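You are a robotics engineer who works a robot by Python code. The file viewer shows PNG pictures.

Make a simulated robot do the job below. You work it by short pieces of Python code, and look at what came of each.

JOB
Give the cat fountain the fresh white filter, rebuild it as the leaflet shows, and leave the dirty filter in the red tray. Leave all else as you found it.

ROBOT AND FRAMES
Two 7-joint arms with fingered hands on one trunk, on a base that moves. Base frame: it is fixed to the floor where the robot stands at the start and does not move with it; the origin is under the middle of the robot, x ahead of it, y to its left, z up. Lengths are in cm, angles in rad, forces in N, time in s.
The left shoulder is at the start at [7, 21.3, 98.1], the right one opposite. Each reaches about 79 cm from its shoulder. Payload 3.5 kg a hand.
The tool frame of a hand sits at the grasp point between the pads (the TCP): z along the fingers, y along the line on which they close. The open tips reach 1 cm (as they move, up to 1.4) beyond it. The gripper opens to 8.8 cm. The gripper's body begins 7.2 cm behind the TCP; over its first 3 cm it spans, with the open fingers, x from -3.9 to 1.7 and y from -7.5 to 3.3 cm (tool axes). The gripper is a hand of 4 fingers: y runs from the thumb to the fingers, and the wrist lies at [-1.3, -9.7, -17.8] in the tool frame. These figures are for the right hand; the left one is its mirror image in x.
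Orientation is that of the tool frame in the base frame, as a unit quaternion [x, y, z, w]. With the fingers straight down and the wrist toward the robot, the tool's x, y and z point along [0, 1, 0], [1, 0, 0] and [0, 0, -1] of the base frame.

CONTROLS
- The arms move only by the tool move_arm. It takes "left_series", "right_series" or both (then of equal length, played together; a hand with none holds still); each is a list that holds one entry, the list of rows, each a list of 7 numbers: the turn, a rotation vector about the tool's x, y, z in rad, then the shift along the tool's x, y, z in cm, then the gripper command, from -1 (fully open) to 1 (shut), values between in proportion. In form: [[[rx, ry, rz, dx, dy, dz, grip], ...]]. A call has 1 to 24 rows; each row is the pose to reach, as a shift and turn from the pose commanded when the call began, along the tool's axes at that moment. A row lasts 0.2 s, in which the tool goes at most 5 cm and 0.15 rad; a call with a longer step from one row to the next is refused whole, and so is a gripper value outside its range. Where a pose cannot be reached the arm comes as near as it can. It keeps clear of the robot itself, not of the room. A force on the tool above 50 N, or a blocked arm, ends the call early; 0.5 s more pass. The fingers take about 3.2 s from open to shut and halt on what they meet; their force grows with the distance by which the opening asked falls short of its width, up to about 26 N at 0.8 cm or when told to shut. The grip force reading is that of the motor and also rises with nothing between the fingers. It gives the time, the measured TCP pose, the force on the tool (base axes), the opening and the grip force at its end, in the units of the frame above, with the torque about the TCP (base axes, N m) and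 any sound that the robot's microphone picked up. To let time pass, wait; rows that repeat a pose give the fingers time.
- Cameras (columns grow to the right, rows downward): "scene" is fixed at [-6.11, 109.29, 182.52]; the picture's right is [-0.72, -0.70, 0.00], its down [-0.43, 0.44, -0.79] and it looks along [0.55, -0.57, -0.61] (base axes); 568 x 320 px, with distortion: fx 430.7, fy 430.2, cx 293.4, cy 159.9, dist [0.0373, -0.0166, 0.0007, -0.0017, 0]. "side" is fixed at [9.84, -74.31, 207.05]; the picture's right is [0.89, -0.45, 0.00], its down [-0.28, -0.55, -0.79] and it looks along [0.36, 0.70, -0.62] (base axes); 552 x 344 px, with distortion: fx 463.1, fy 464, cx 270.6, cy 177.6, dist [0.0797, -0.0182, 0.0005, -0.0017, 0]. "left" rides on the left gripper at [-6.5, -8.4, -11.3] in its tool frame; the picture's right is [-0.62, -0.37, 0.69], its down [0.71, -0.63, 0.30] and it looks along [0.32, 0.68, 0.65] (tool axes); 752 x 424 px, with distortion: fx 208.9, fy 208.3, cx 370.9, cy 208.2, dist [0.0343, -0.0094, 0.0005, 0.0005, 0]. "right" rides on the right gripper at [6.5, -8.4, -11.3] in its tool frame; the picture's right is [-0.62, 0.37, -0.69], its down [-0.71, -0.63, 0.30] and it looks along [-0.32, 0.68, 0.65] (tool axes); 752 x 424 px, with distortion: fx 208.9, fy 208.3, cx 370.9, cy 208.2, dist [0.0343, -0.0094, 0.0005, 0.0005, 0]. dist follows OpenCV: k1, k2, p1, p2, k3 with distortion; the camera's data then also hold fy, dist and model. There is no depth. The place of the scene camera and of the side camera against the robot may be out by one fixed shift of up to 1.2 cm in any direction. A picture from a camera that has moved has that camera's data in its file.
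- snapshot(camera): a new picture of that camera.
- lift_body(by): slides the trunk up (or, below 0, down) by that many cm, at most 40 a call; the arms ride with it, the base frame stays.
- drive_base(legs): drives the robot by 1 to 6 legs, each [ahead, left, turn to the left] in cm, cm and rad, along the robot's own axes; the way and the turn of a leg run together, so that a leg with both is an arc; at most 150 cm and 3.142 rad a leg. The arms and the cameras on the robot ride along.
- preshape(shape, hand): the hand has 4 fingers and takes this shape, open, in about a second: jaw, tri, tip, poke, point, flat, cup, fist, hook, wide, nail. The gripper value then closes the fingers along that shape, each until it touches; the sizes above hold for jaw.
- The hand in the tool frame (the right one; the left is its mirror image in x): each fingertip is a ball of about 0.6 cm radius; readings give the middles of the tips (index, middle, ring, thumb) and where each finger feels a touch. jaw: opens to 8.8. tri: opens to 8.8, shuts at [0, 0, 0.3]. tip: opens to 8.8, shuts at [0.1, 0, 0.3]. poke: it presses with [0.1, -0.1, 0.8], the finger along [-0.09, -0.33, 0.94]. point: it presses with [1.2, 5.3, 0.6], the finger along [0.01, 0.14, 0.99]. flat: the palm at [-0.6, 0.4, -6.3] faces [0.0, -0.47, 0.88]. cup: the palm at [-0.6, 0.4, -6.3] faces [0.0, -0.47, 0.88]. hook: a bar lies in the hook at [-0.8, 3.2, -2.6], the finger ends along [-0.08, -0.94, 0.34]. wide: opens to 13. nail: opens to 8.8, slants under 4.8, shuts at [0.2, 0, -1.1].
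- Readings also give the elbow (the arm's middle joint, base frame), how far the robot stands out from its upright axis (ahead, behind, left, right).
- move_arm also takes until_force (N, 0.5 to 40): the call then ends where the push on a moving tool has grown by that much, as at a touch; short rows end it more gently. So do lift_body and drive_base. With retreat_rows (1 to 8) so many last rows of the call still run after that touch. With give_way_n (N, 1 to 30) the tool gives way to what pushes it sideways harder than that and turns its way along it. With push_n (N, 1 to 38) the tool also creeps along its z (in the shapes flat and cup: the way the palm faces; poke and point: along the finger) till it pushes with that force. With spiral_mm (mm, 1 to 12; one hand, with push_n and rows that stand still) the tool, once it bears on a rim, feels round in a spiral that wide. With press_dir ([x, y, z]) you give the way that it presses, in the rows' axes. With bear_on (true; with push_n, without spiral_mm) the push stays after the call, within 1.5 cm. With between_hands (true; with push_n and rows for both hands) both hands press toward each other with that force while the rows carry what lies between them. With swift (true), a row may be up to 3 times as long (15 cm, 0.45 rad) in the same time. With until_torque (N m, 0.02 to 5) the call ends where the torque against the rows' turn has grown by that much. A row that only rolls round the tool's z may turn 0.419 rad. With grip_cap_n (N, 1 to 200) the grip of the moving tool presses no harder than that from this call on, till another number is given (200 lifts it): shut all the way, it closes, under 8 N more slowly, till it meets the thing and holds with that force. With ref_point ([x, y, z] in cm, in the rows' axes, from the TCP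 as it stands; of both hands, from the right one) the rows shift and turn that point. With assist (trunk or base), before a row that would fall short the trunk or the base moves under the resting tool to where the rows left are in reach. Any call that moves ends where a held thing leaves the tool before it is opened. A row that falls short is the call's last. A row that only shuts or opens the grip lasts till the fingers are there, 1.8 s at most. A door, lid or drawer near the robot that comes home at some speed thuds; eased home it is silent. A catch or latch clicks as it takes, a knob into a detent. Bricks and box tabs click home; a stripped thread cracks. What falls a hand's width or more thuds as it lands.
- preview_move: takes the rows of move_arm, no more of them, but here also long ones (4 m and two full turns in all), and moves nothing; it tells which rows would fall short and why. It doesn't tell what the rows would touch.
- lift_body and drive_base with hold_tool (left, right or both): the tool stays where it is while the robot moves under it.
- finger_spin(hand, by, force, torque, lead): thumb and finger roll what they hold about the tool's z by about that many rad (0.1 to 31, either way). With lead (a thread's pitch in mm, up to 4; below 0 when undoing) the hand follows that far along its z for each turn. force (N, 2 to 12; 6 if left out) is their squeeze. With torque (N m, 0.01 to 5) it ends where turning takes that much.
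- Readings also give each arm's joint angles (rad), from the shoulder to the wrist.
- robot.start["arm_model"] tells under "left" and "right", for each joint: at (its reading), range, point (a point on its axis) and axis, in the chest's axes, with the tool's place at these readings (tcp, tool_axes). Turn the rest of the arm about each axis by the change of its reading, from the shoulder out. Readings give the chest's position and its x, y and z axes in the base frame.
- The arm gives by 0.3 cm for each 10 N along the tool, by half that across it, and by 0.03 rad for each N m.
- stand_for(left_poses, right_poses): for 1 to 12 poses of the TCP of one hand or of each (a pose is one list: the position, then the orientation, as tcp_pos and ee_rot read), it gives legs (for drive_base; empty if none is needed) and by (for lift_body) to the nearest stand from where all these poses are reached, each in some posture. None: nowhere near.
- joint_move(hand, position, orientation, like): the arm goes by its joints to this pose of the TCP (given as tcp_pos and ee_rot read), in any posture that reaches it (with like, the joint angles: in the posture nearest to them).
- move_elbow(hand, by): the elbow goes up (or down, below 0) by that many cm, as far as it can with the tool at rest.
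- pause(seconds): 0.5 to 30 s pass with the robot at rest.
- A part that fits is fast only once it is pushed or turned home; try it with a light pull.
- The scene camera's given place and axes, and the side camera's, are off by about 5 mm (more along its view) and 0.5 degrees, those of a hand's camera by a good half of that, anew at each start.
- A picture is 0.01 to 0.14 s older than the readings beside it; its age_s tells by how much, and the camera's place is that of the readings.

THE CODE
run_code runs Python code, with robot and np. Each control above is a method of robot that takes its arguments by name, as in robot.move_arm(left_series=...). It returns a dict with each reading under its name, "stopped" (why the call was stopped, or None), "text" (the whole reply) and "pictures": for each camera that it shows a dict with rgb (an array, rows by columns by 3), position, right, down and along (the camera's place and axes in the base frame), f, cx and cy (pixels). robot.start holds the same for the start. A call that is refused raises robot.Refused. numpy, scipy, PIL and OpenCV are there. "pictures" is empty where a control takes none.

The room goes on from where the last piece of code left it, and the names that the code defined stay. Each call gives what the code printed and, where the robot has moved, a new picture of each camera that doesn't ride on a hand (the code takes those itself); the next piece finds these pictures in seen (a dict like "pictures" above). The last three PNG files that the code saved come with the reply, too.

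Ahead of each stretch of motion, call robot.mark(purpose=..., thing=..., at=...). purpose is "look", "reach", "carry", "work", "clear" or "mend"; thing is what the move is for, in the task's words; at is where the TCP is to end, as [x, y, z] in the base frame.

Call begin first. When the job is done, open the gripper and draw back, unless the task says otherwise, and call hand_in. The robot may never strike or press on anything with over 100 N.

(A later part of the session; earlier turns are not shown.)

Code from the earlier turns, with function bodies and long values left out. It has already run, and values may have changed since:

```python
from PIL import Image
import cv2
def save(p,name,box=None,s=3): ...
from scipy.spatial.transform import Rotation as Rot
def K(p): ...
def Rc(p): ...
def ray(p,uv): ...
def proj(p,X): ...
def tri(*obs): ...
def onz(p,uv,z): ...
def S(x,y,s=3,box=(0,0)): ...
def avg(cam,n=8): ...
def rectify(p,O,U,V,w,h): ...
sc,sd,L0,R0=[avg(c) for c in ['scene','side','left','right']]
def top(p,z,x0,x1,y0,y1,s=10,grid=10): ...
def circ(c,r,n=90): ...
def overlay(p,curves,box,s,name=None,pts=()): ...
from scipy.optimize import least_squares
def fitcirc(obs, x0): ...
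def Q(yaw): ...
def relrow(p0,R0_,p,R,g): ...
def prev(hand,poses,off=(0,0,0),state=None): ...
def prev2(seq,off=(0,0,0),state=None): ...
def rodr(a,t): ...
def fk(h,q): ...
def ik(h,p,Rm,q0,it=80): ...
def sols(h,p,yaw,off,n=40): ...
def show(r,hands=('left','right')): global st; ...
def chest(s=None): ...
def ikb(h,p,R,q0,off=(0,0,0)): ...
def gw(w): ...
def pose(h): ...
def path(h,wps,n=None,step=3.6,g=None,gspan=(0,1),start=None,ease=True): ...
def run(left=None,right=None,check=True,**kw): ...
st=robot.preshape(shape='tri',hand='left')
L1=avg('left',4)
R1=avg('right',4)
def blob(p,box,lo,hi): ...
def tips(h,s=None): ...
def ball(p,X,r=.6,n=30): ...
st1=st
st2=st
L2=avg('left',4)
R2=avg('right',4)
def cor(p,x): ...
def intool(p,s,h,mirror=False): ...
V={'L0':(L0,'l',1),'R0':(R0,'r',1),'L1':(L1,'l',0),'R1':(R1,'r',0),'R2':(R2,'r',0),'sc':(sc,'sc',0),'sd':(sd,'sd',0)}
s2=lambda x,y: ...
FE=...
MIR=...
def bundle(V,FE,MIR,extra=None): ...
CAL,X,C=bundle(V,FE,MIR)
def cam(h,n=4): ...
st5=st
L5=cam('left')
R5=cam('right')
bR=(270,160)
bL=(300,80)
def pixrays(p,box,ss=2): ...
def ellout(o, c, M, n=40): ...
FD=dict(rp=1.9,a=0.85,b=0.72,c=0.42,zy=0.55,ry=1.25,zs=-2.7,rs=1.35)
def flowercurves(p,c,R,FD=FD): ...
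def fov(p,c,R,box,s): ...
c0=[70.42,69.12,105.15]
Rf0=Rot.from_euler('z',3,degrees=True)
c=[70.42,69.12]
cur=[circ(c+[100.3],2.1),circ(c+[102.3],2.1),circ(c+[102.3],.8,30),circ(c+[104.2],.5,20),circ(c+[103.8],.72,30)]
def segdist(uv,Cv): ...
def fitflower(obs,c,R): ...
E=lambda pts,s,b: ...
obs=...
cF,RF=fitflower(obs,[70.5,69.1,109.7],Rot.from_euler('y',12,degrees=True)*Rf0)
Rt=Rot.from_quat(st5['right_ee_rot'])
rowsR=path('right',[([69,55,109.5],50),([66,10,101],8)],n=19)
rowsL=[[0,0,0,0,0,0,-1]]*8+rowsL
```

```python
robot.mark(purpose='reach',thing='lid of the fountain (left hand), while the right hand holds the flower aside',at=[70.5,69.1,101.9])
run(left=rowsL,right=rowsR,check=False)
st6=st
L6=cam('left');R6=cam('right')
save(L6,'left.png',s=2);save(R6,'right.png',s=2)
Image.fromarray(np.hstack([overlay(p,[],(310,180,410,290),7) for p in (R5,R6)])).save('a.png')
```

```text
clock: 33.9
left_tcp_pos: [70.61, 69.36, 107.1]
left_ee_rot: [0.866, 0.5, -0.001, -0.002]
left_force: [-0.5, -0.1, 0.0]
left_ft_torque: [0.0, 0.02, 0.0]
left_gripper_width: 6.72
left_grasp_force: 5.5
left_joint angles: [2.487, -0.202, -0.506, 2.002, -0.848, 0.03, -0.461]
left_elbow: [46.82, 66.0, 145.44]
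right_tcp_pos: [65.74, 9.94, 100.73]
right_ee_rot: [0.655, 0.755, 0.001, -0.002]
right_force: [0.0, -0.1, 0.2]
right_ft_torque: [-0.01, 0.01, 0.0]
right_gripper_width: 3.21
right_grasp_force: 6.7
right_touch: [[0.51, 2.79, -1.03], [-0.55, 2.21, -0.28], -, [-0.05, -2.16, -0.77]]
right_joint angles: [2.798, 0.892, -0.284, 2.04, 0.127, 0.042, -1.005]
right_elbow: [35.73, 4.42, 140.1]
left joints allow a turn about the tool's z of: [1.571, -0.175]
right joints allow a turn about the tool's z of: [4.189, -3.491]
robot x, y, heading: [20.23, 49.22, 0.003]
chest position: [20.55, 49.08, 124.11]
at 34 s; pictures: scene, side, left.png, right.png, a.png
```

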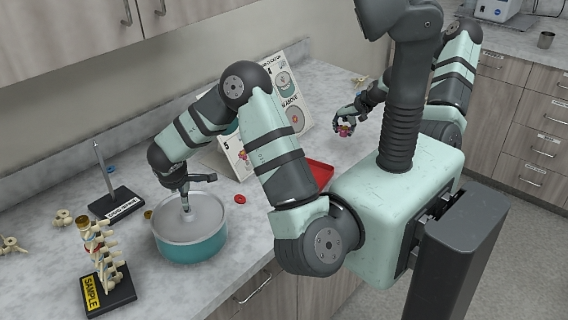

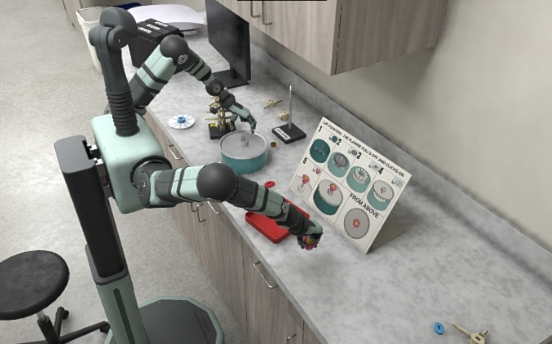

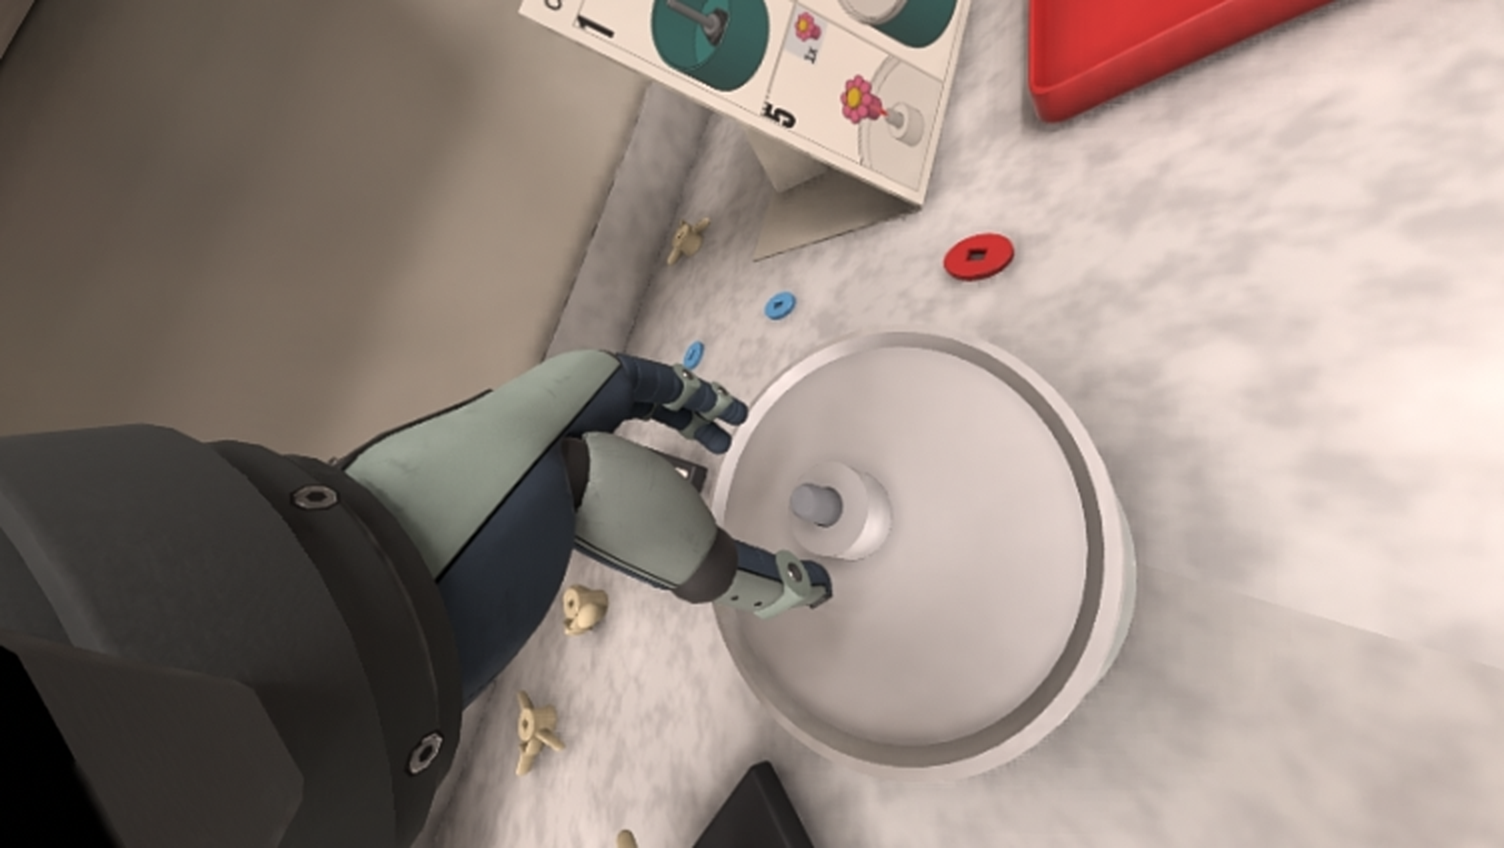

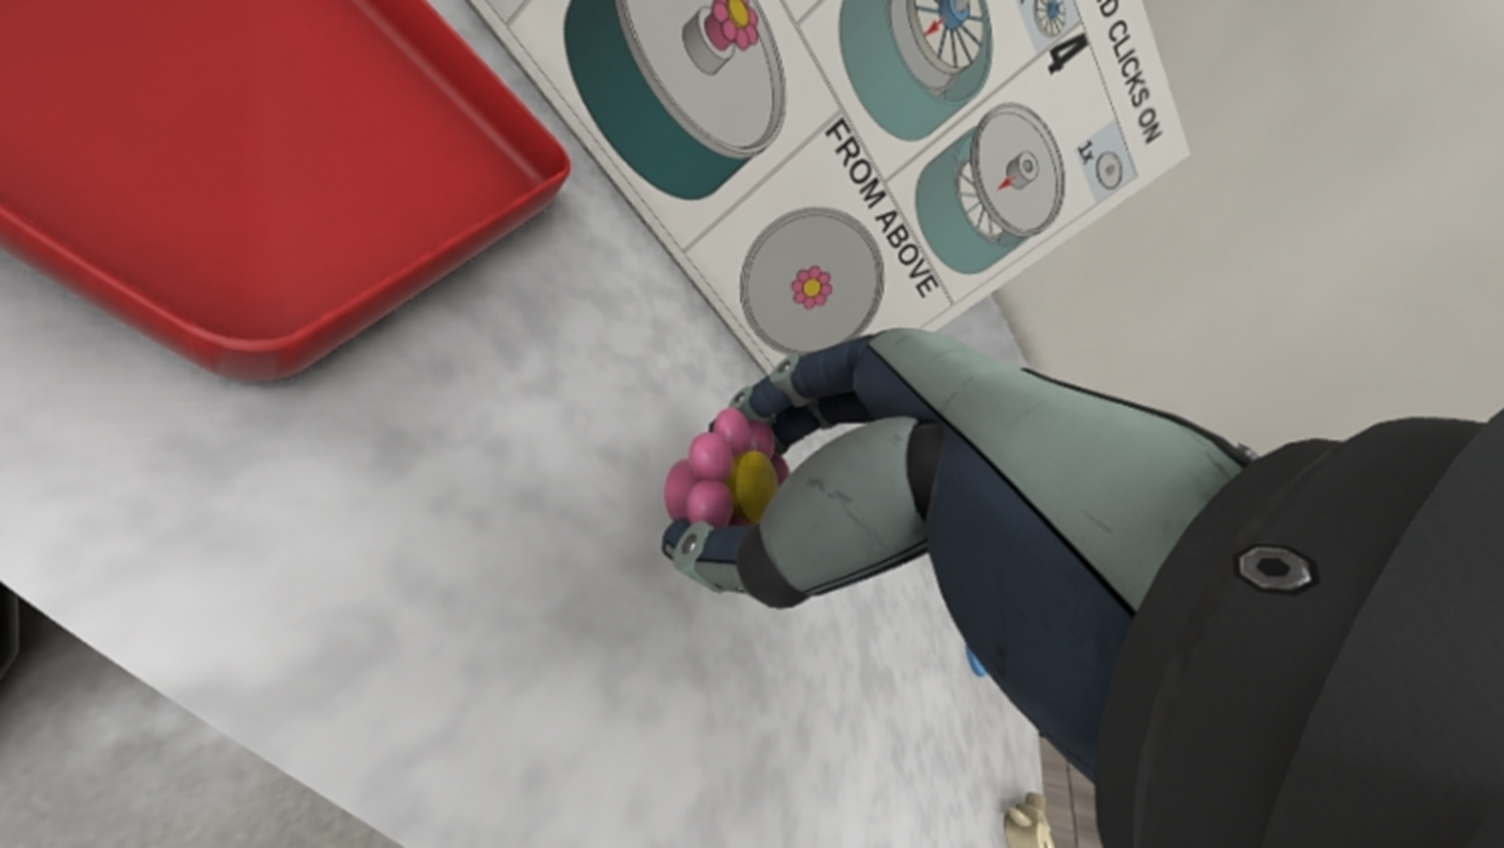

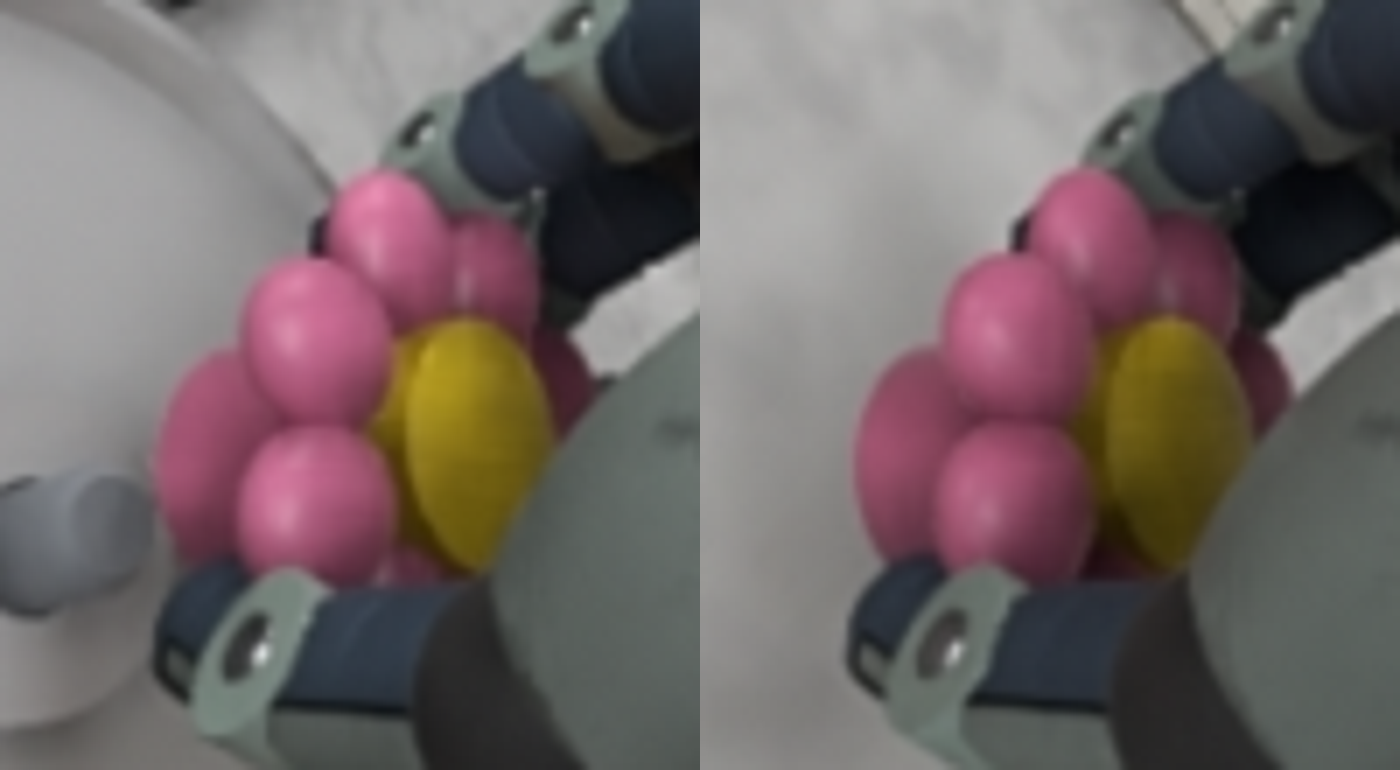

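```python
L6r=avg('left',4);R6r=avg('right',4)
V['L6']=(L6r,'l',0);V['R6']=(R6r,'r',0)
FE['red']['L6']=s2(977,256);FE['blueA']['L6']=s2(779,305);FE['blueB']['L6']=s2(692,355);FE['leafBL']['L6']=s2(921,208);FE['leafback']['L6']=s2(753,261);FE['leafTL']['L6']=s2(519,12);FE['lf5']['L6']=s2(856,97)
FE['leafTR']['R6']=s2(1190,153);FE['lfabove']['R6']=s2(812,287)
R5r=cor(R5,-CAL['r']);V['R5']=(R5r,'r',0)
FE['pipe']={'R5':S(333,565,6,bR),'L1':S(652,662,11,bL),'L6':s2(801.5,499.5)}
CAL,X,C=bundle(V,FE,MIR)
for k in ('yellow','pipe','red','leafBL','hub'):print(k,X[k])
# camera in tool frame (nominal)
def meanT(lst):
    pos=np.mean([t['position'] for t in lst],0);R=Rot.concatenate([Rot.from_matrix(Rc(t).T) for t in lst]).mean();return pos,R
TC={'left':(np.array([-6.5,-8.4,-11.3]),meanT([intool(L0,robot.start,'left'),intool(L1,st1,'left'),intool(L2,st2,'left'),intool(L6r,st6,'left')])[1]),
    'right':(np.array([6.5,-8.4,-11.3]),meanT([intool(R0,robot.start,'right'),intool(R1,st1,'right'),intool(R2,st2,'right'),intool(R6r,st6,'right')])[1])}
def cam(h,n=4):
    p=avg(h,n);R=Rot.from_matrix(Rc(p).T)*TC[h][1].inv()
    q=cor(p,CAL[h[0]]);q['tcp']=(np.array(p['position'])-R.apply(TC[h][0]),R);q['raw']=p;return q
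L6=cam('left');R6=cam('right');print(L6['tcp'][0],L6['tcp'][1].as_quat().round(4).tolist(),R6['tcp'][0])
c=list(onz(L6,s2(801.5,499.5),104.3)[:2]);print(c)
cur=[circ(c+[100.5],2.05),circ(c+[102.5],2.05),circ(c+[102.5],.85,30),circ(c+[104.3],.5,20),circ(c+[101.3],9.6),circ(c+[101.3],9.1)]
overlay(L6,cur,(350,160,575,395),5,'a.png')
ims=[top(p,92.2,45,90,15,85,s=11,grid=5) for p in (L6,C['L1'],C['R1'],R6)]
for im in ims: cv2.circle(im,(int((85-50.5)*11),int((90-59.5)*11)),int(9.6*11),(0,0,255),1)
Image.fromarray(np.vstack([np.hstack(ims[:2]),np.hstack(ims[2:])])).save('top.png')
```

```text
rms 0.4546049465646721
l [ 0.07 -0.09 -0.52] [ 0.06  0.22 -0.18]
r [0.14 0.15 0.7 ] [ 0.05  0.09 -0.22]
sc [ 0.3  -0.02  1.21] [ 0.21  0.06 -0.12]
sd [-0.25  0.27  0.69] [-0.23  0.14  0.19]
odo [ 0.05 -0.14  0.04]
yellow [ 70.43  69.11 105.61]
pipe [ 70.68  69.1  104.31]
red [72.96 50.39 92.75]
leafBL [78.85 45.31 92.36]
hub [ 57.08 108.58  95.08]
[ 70.53  69.35 107.22] [-0.8659, -0.5002, 0.0008, 0.0024] [ 65.86  10.04 100.87]
[np.float64(70.75), np.float64(69.14)]
at 34 s; pictures: a.png, top.png
```

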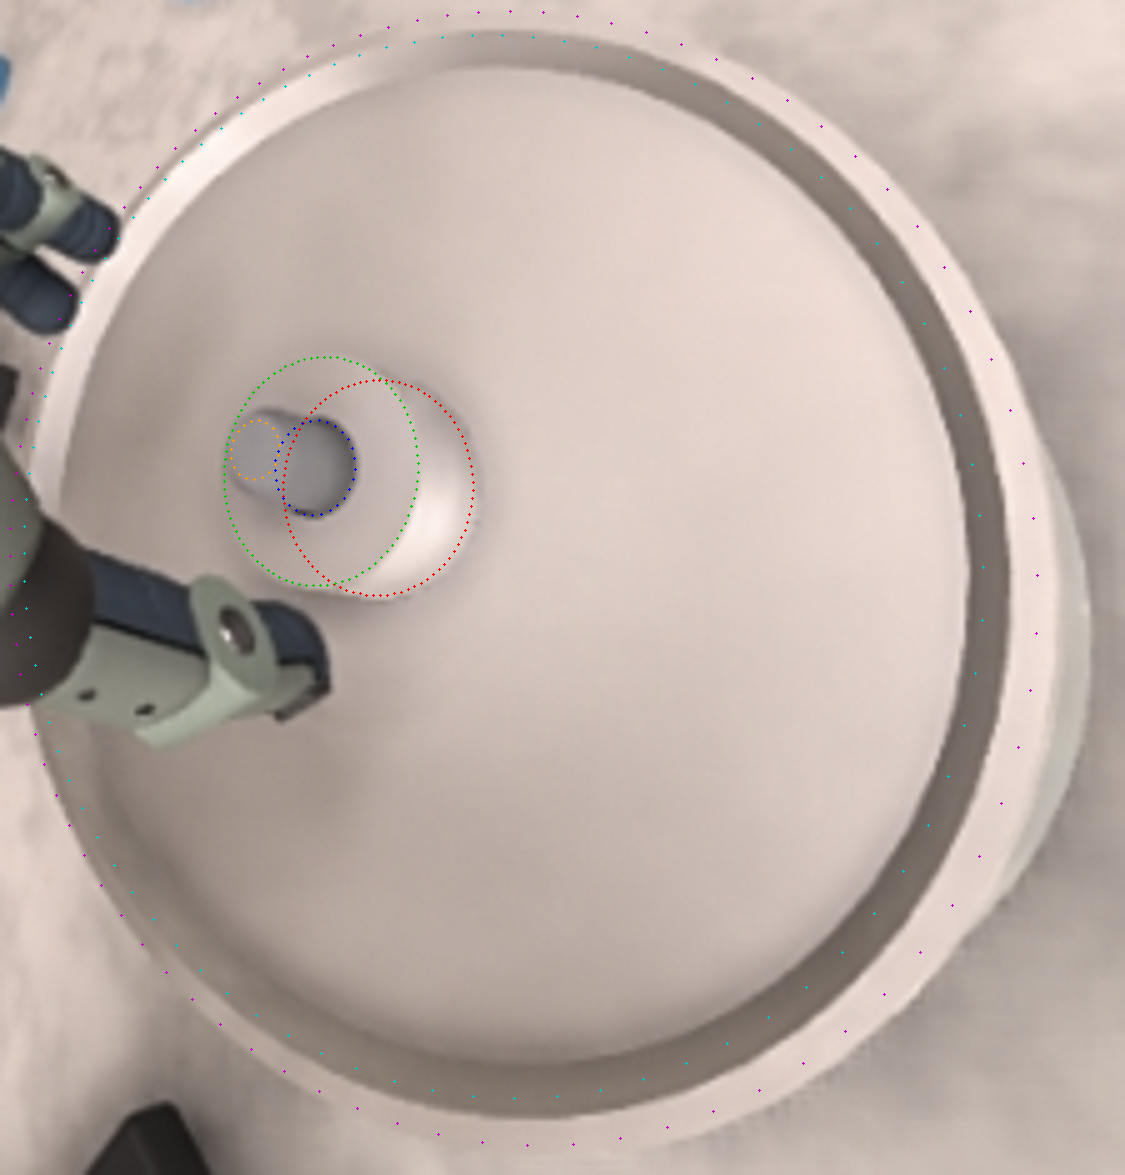

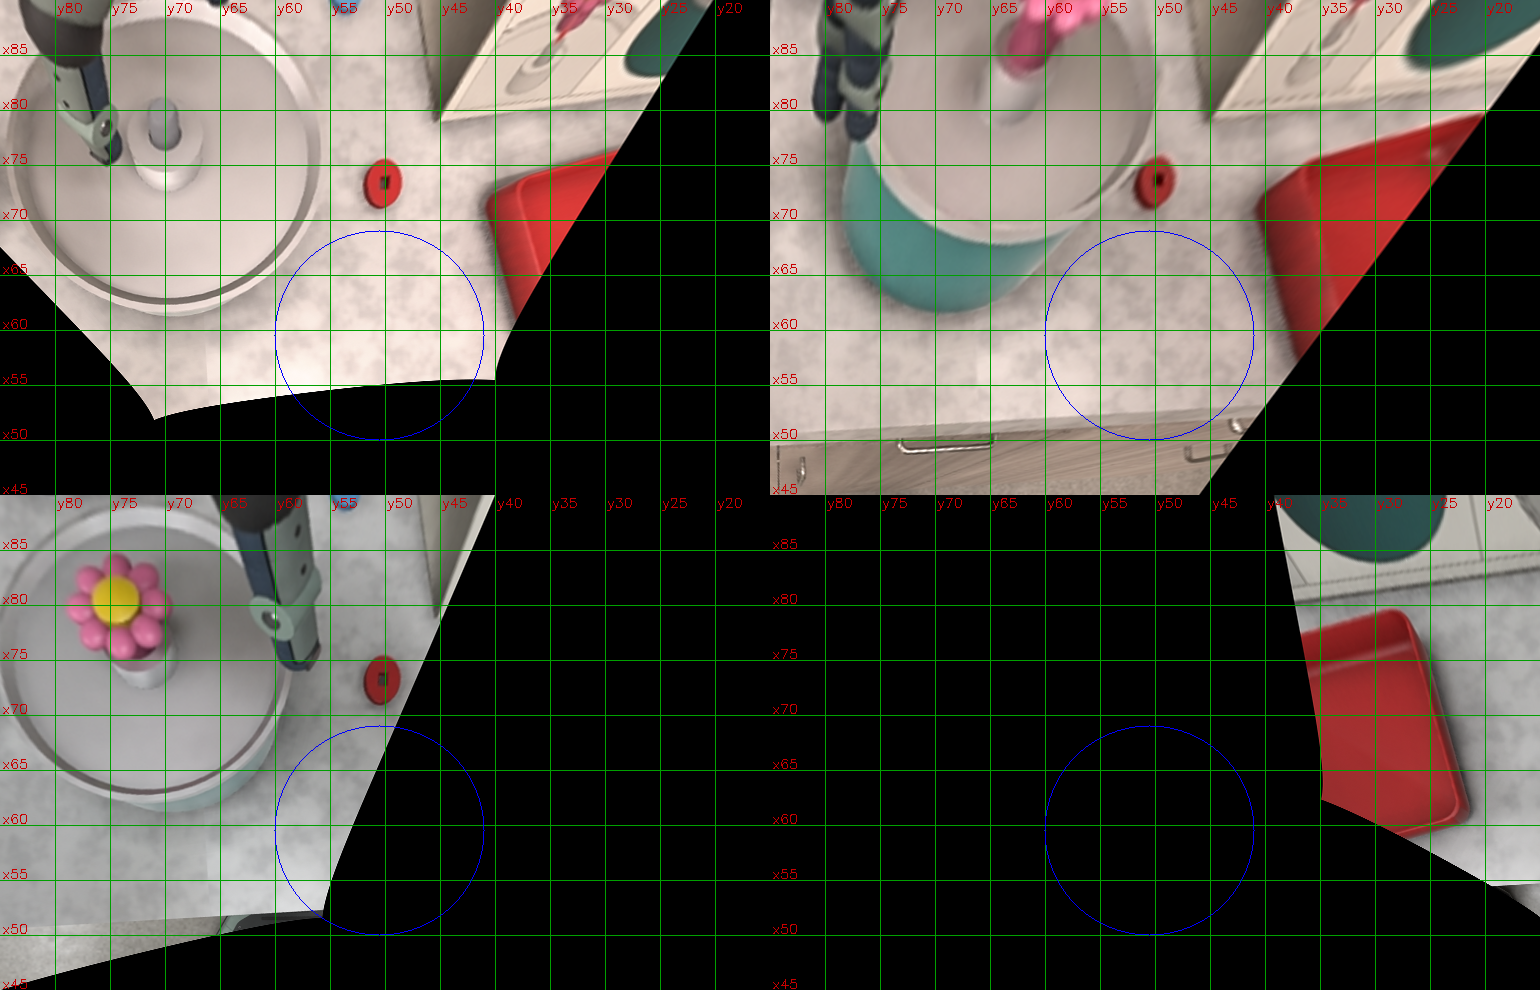

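```python
robot.mark(purpose='reach',thing='lid of the fountain, by its hub',at=[70.65,69.15,101.95])
r=run(left=path('left',[([70.65,69.15,101.95],-30)],n=5,g=gw(5.6),start=L6['tcp']),until_force=6)
st7a=st;L7a=cam('left')
if not r['stopped']:
    run(left=[[0,0,0,0,0,0,1]],check=False,grip_cap_n=18)
print(st['left_fingertips'])
st7=st;L7=cam('left');print(L7['tcp'][0])
Image.fromarray(np.hstack([overlay(p,[],(330,185,440,305),7) for p in (L7a,L7)])).save('a.png')
```

```text
clock: 36.5
left_tcp_pos: [70.66, 69.13, 101.92]
left_ee_rot: [0.866, 0.5, 0.001, 0.003]
left_force: [-0.1, 0.3, 0.1]
left_ft_torque: [-0.03, 0.01, 0.01]
left_gripper_width: 5.43
left_grasp_force: 0.1
left_joint angles: [2.351, -0.171, -0.471, 1.997, -0.817, 0.162, -0.515]
left_elbow: [49.92, 66.86, 142.79]
left joints allow a turn about the tool's z of: [1.745, -0.175]
robot x, y, heading: [20.23, 49.22, 0.003]
chest position: [20.56, 49.06, 124.11]
clock: 38.2
left_tcp_pos: [70.71, 69.13, 101.93]
left_ee_rot: [0.866, 0.5, 0.001, 0.003]
left_force: [0.4, 0.5, -0.8]
left_mean force: [0.13, 0.14, 0.06]
left_ft_torque: [0.02, 0.01, -0.01]
left_gripper_width: 3.21
left_grasp_force: 18.1
left_touch: [[-0.72, 1.93, 0.27], [0.65, 1.97, 0.27], -, [-0.04, -2.09, 0.26]]
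left_joint angles: [2.351, -0.173, -0.471, 1.995, -0.817, 0.162, -0.515]
left_elbow: [49.9, 66.42, 142.87]
left joints allow a turn about the tool's z of: [1.745, -0.175]
robot x, y, heading: [20.23, 49.22, 0.003]
chest position: [20.58, 49.06, 124.11]
[[-0.85, 2.3, 0.32], [0.64, 2.33, 0.34], [2.08, -0.56, -4.93], [0.05, -2.37, 0.33]]
[ 70.61  69.16 102.06]
at 38 s; pictures: scene, side, a.png
```

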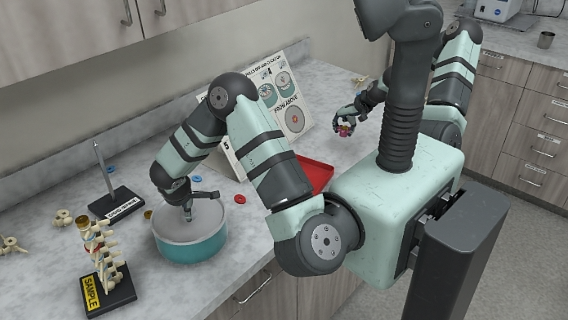

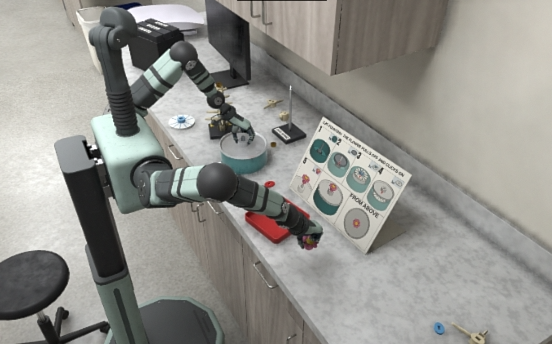

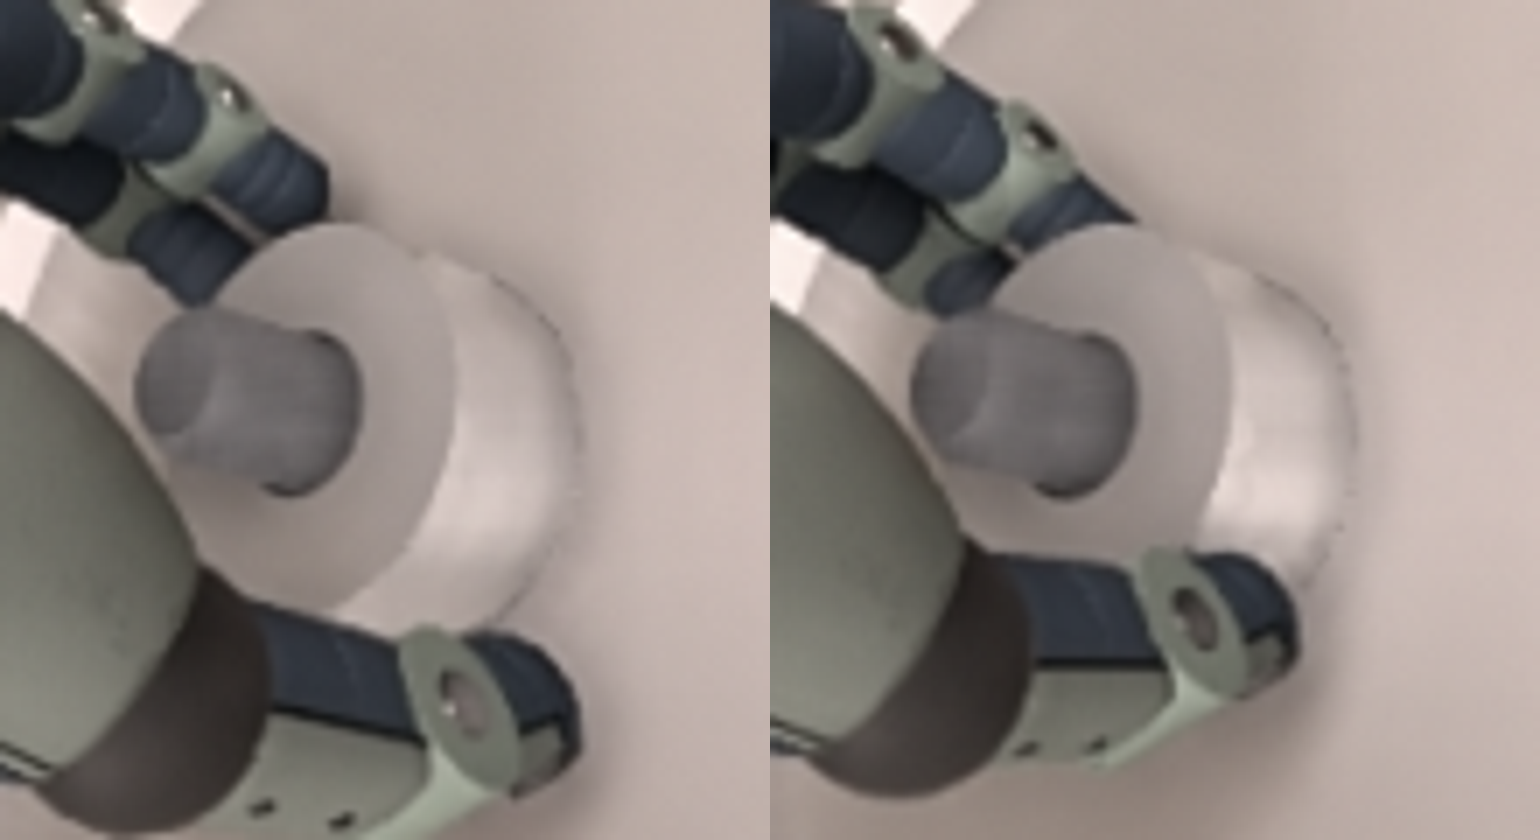

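```python
robot.mark(purpose='carry',thing='lid: off the pipe and onto the counter',at=[59.7,50,94.2])
r=run(left=[[0,0,0,0,0,-d,1] for d in (0.3,1.0,2.0,3.2,4.5,5.7,6.5)],check=False)
st8=st;L8=cam('left');print(L8['tcp'][0])
Image.fromarray(np.hstack([overlay(p,[],(330,185,440,305),7) for p in (L7,L8)])).save('a.png')
Image.fromarray(np.vstack([L7['rgb'],L8['rgb']])).resize((1128,1272)).save('b.png')
a=avg('side',3);b=avg('scene',3)
Image.fromarray(np.hstack([overlay(a,[],(200,100,290,190),8),overlay(b,[],(130,150,250,270),6)])).save('c.png')
```

```text
clock: 40.0
left_tcp_pos: [70.47, 69.04, 108.4]
left_ee_rot: [0.866, 0.5, 0.0, 0.002]
left_force: [0.3, -0.7, -2.4]
left_ft_torque: [-0.03, -0.02, 0.04]
left_gripper_width: 3.12
left_grasp_force: 18.2
left_touch: [[-0.66, 1.98, 0.27], [0.69, 1.86, 0.34], -, [-0.21, -2.0, 0.25]]
left_joint angles: [2.538, -0.188, -0.482, 2.012, -0.824, -0.003, -0.457]
left_elbow: [45.82, 66.75, 146.59]
left joints allow a turn about the tool's z of: [1.571, -0.175]
robot x, y, heading: [20.23, 49.22, 0.003]
chest position: [20.56, 49.05, 124.14]
[ 70.37  69.01 108.59]
at 40 s; pictures: scene, side, a.png, b.png, c.png
```

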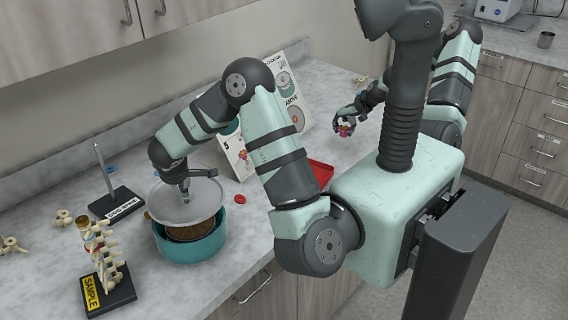

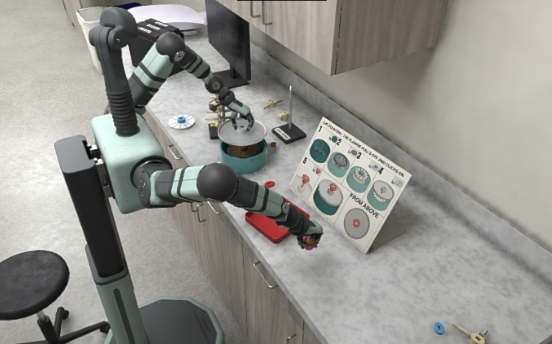

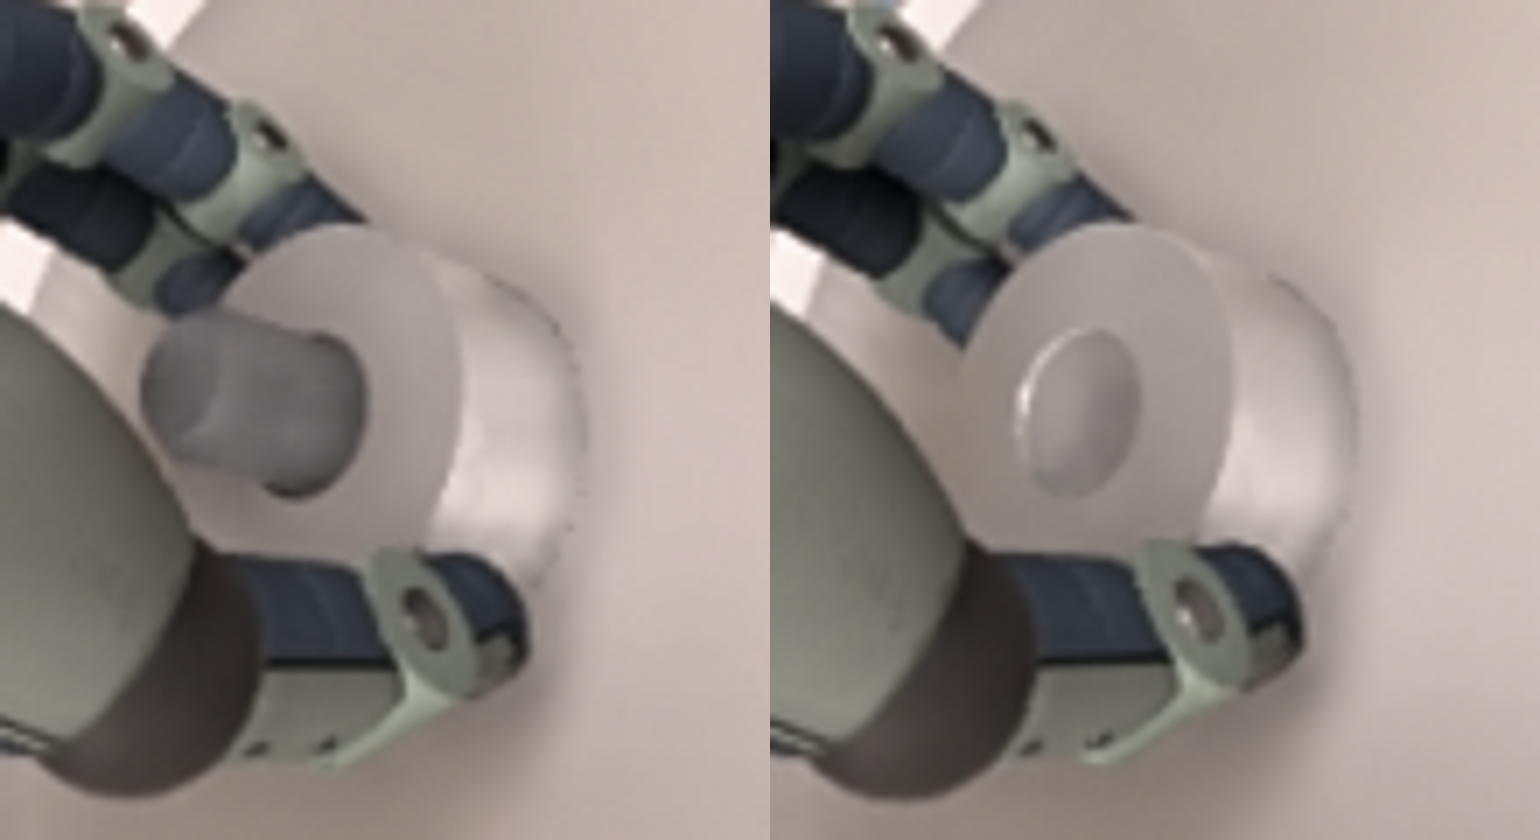

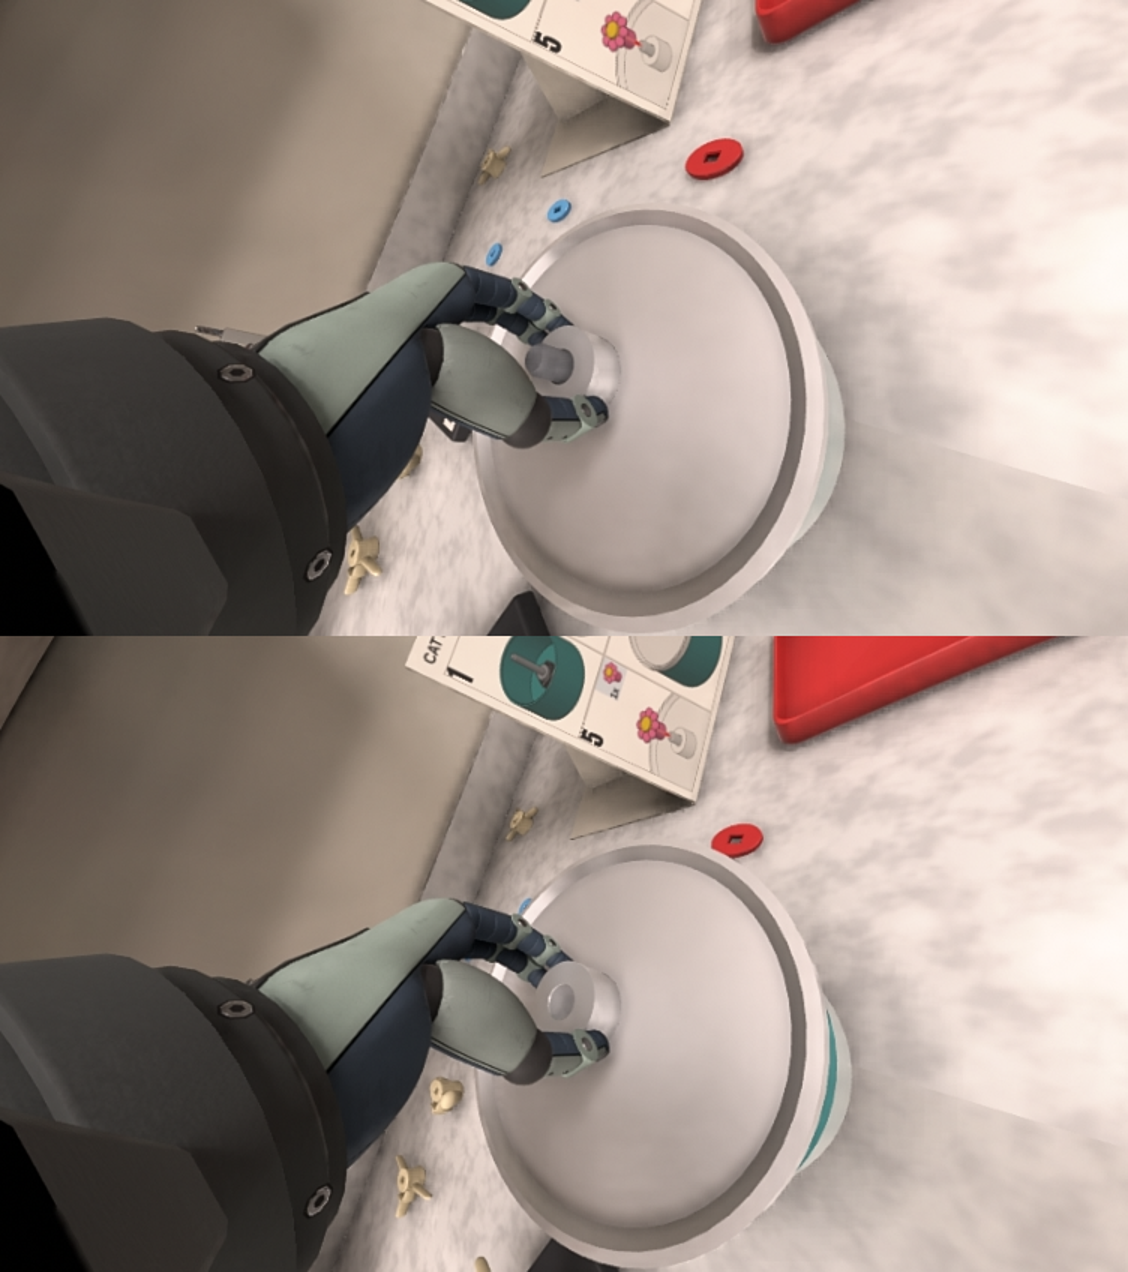

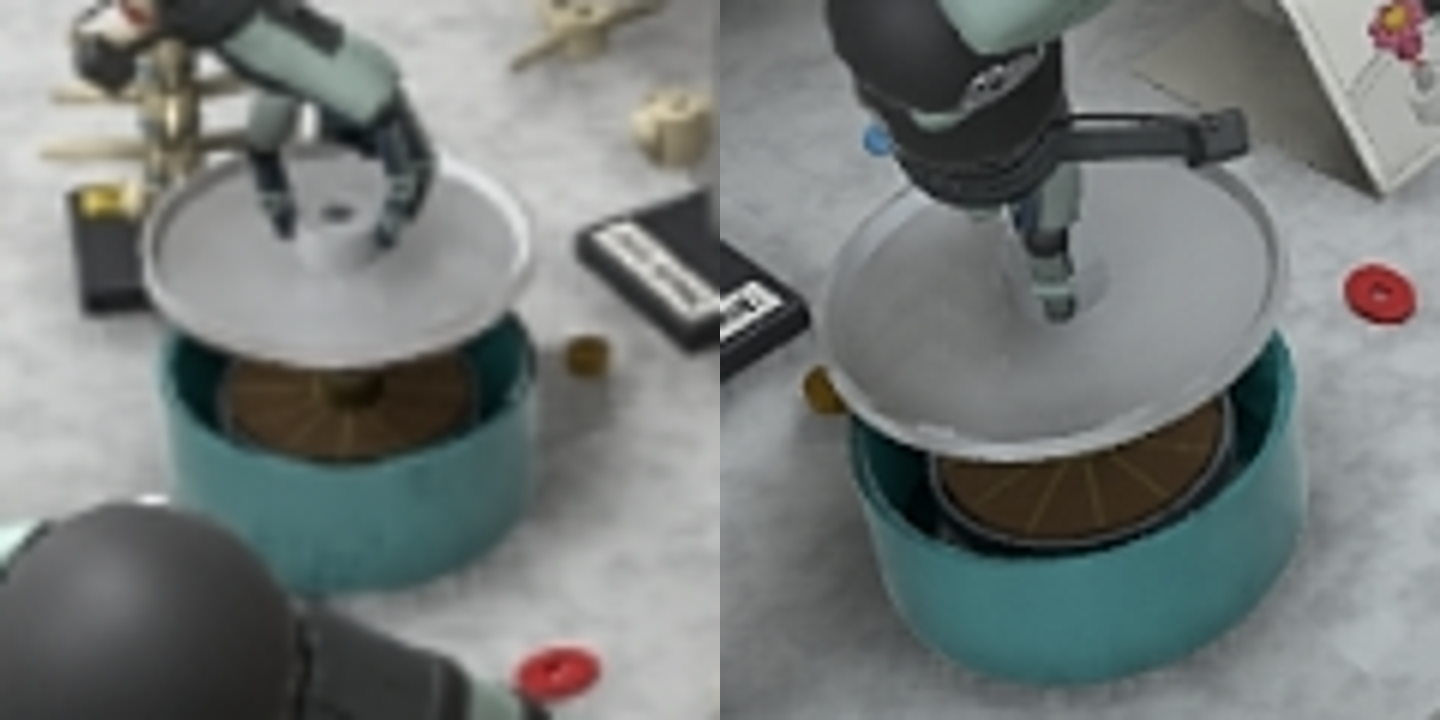

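```python
robot.mark(purpose='carry',thing='lid: onto the counter',at=[59.7,50,94.1])
r=run(left=path('left',[([62.2,54.3,107.6],-35),([59.7,50,102.5],-35),([59.7,50,95.3],-35)],n=12))
if not r['stopped']:
    run(left=[[0,0,0,0,0,d,1] for d in (0.4,0.8,1.1,1.4,1.7,2.0)],check=False,until_force=4)
L9=cam('left');save(L9,'left.png',s=2)
```

```text
clock: 42.9
left_tcp_pos: [59.72, 50.09, 95.05]
left_ee_rot: [0.886, 0.463, 0.001, 0.001]
left_force: [-0.5, -0.5, -2.6]
left_ft_torque: [0.02, 0.0, -0.04]
left_gripper_width: 3.13
left_grasp_force: 18.1
left_touch: [[-0.56, 1.98, 0.36], [0.69, 1.92, 0.34], -, [-0.14, -2.18, 0.2]]
left_joint angles: [2.293, -0.161, 0.473, 2.246, 0.113, 0.578, -0.23]
left_elbow: [50.49, 64.37, 141.38]
left joints allow a turn about the tool's z of: [2.443, -0.175]
robot x, y, heading: [20.23, 49.22, 0.003]
chest position: [20.53, 48.97, 124.28]
clock: 44.0
left_tcp_pos: [59.72, 49.86, 94.65]
left_ee_rot: [0.886, 0.463, 0.001, 0.001]
left_force: [-1.1, -1.5, -1.3]
left_ft_torque: [0.02, -0.04, 0.05]
left_gripper_width: 3.12
left_grasp_force: 17.8
left_touch: [[-0.59, 1.91, 0.19], [0.68, 1.86, 0.33], -, [0.04, -2.06, 0.21]]
left_joint angles: [2.276, -0.164, 0.464, 2.238, 0.108, 0.586, -0.236]
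left_elbow: [50.92, 64.65, 140.8]
left joints allow a turn about the tool's z of: [2.443, -0.175]
robot x, y, heading: [20.23, 49.22, 0.003]
chest position: [20.49, 48.95, 124.27]
stopped in row 3 (left hand): the force on the tool changed by as much as was asked; the commanded pose now lies on the row's line, as far along as the tool got
at 44 s; pictures: scene, side, left.png
```

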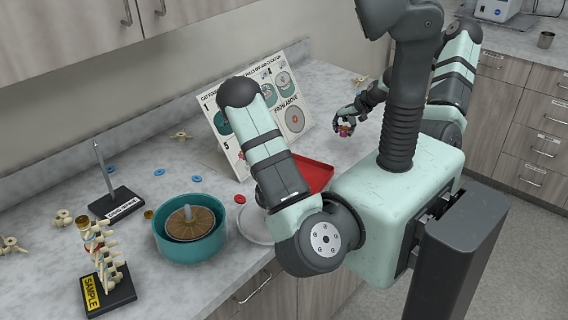

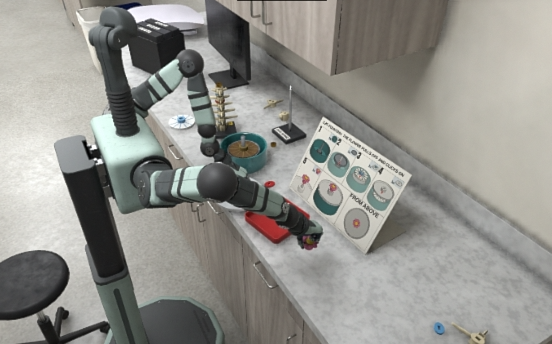

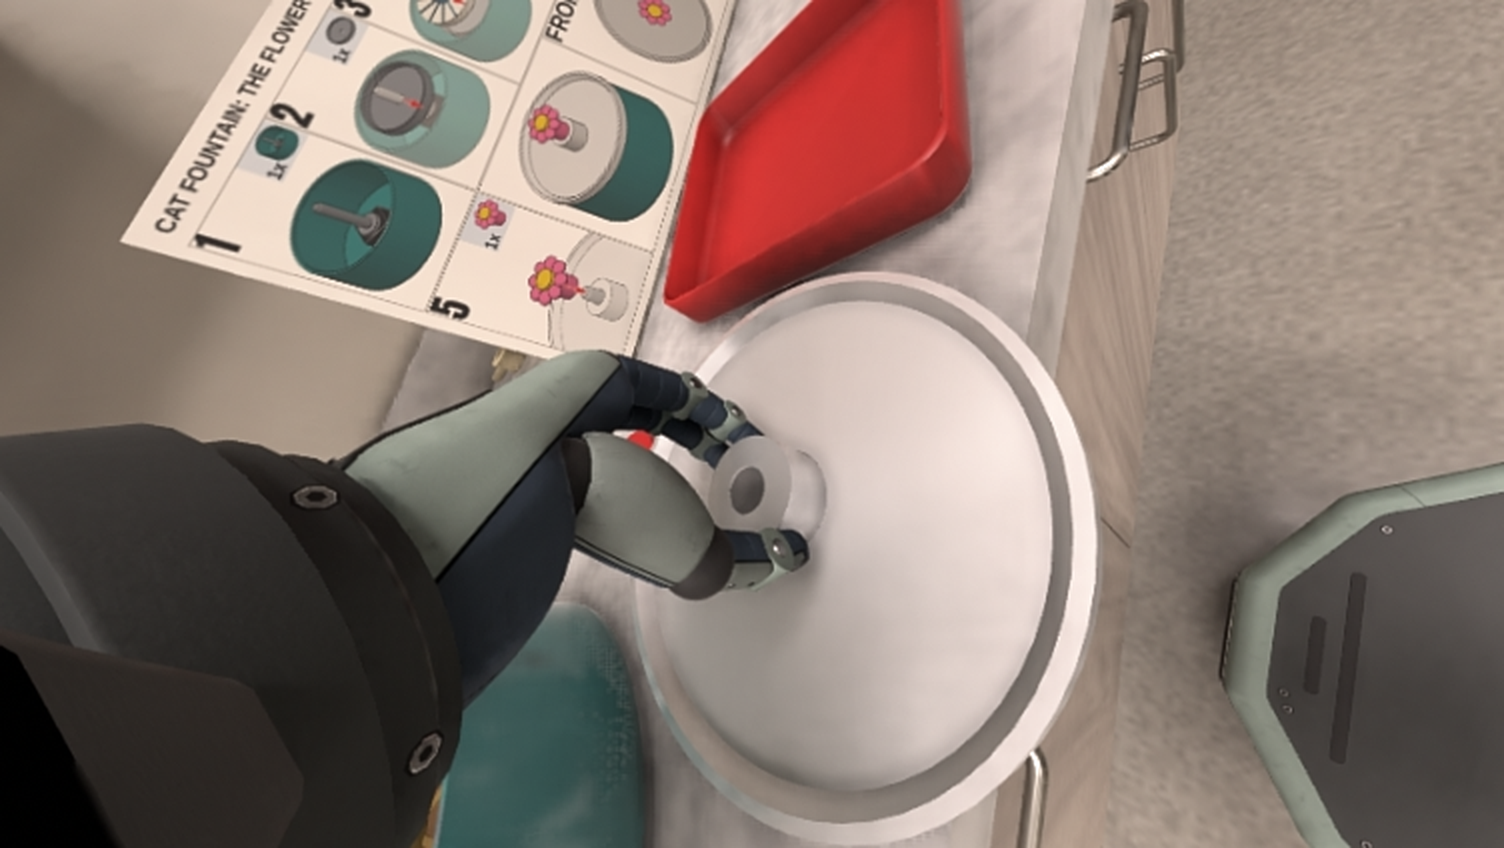

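```python
st9=st
robot.mark(purpose='clear',thing='lid',at=[59.7,49.9,94.55])
run(left=[[0,0,0,0,0,0.1,1],[0,0,0,0,0,0.1,gw(5.8)]],check=False)
L9b=cam('left')
robot.mark(purpose='reach',thing='dirty filter, by its hub',at=[70.6,69.15,99.2])
run(left=path('left',[([60.2,50.8,99.5],-35),([65,59.5,106.5],-32),([70.6,69.15,106.8],-30)],n=10))
st10=st;L10=cam('left');save(L10,'left.png',s=2);print(L10['tcp'][0])
Image.fromarray(np.hstack([overlay(p,[],(310,125,560,424),3) for p in (L9,L9b)])).save('a.png')
```

```text
clock: 45.8
left_tcp_pos: [59.72, 50.02, 94.62]
left_ee_rot: [0.886, 0.463, 0.001, 0.0]
left_force: [0.5, 0.1, 0.2]
left_ft_torque: [0.0, 0.03, -0.04]
left_gripper_width: 5.87
left_grasp_force: 0.1
left_joint angles: [2.272, -0.164, 0.463, 2.236, 0.106, 0.586, -0.239]
left_elbow: [50.91, 64.59, 140.77]
left joints allow a turn about the tool's z of: [2.443, -0.175]
robot x, y, heading: [20.23, 49.22, 0.003]
chest position: [20.49, 48.94, 124.28]
clock: 48.2
left_tcp_pos: [70.69, 69.06, 106.76]
left_ee_rot: [0.866, 0.5, -0.002, 0.001]
left_force: [0.1, 0.5, -0.4]
left_ft_torque: [0.0, -0.04, 0.03]
left_gripper_width: 5.91
left_grasp_force: 0.0
left_joint angles: [2.608, 0.393, 0.08, 2.035, -0.054, -0.068, -0.744]
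left_elbow: [43.53, 81.85, 146.08]
left joints allow a turn about the tool's z of: [3.316, -2.793]
robot x, y, heading: [20.23, 49.22, 0.003]
chest position: [20.44, 48.94, 124.19]
[ 70.69  69.04 106.96]
at 48 s; pictures: scene, side, left.png, a.png
```

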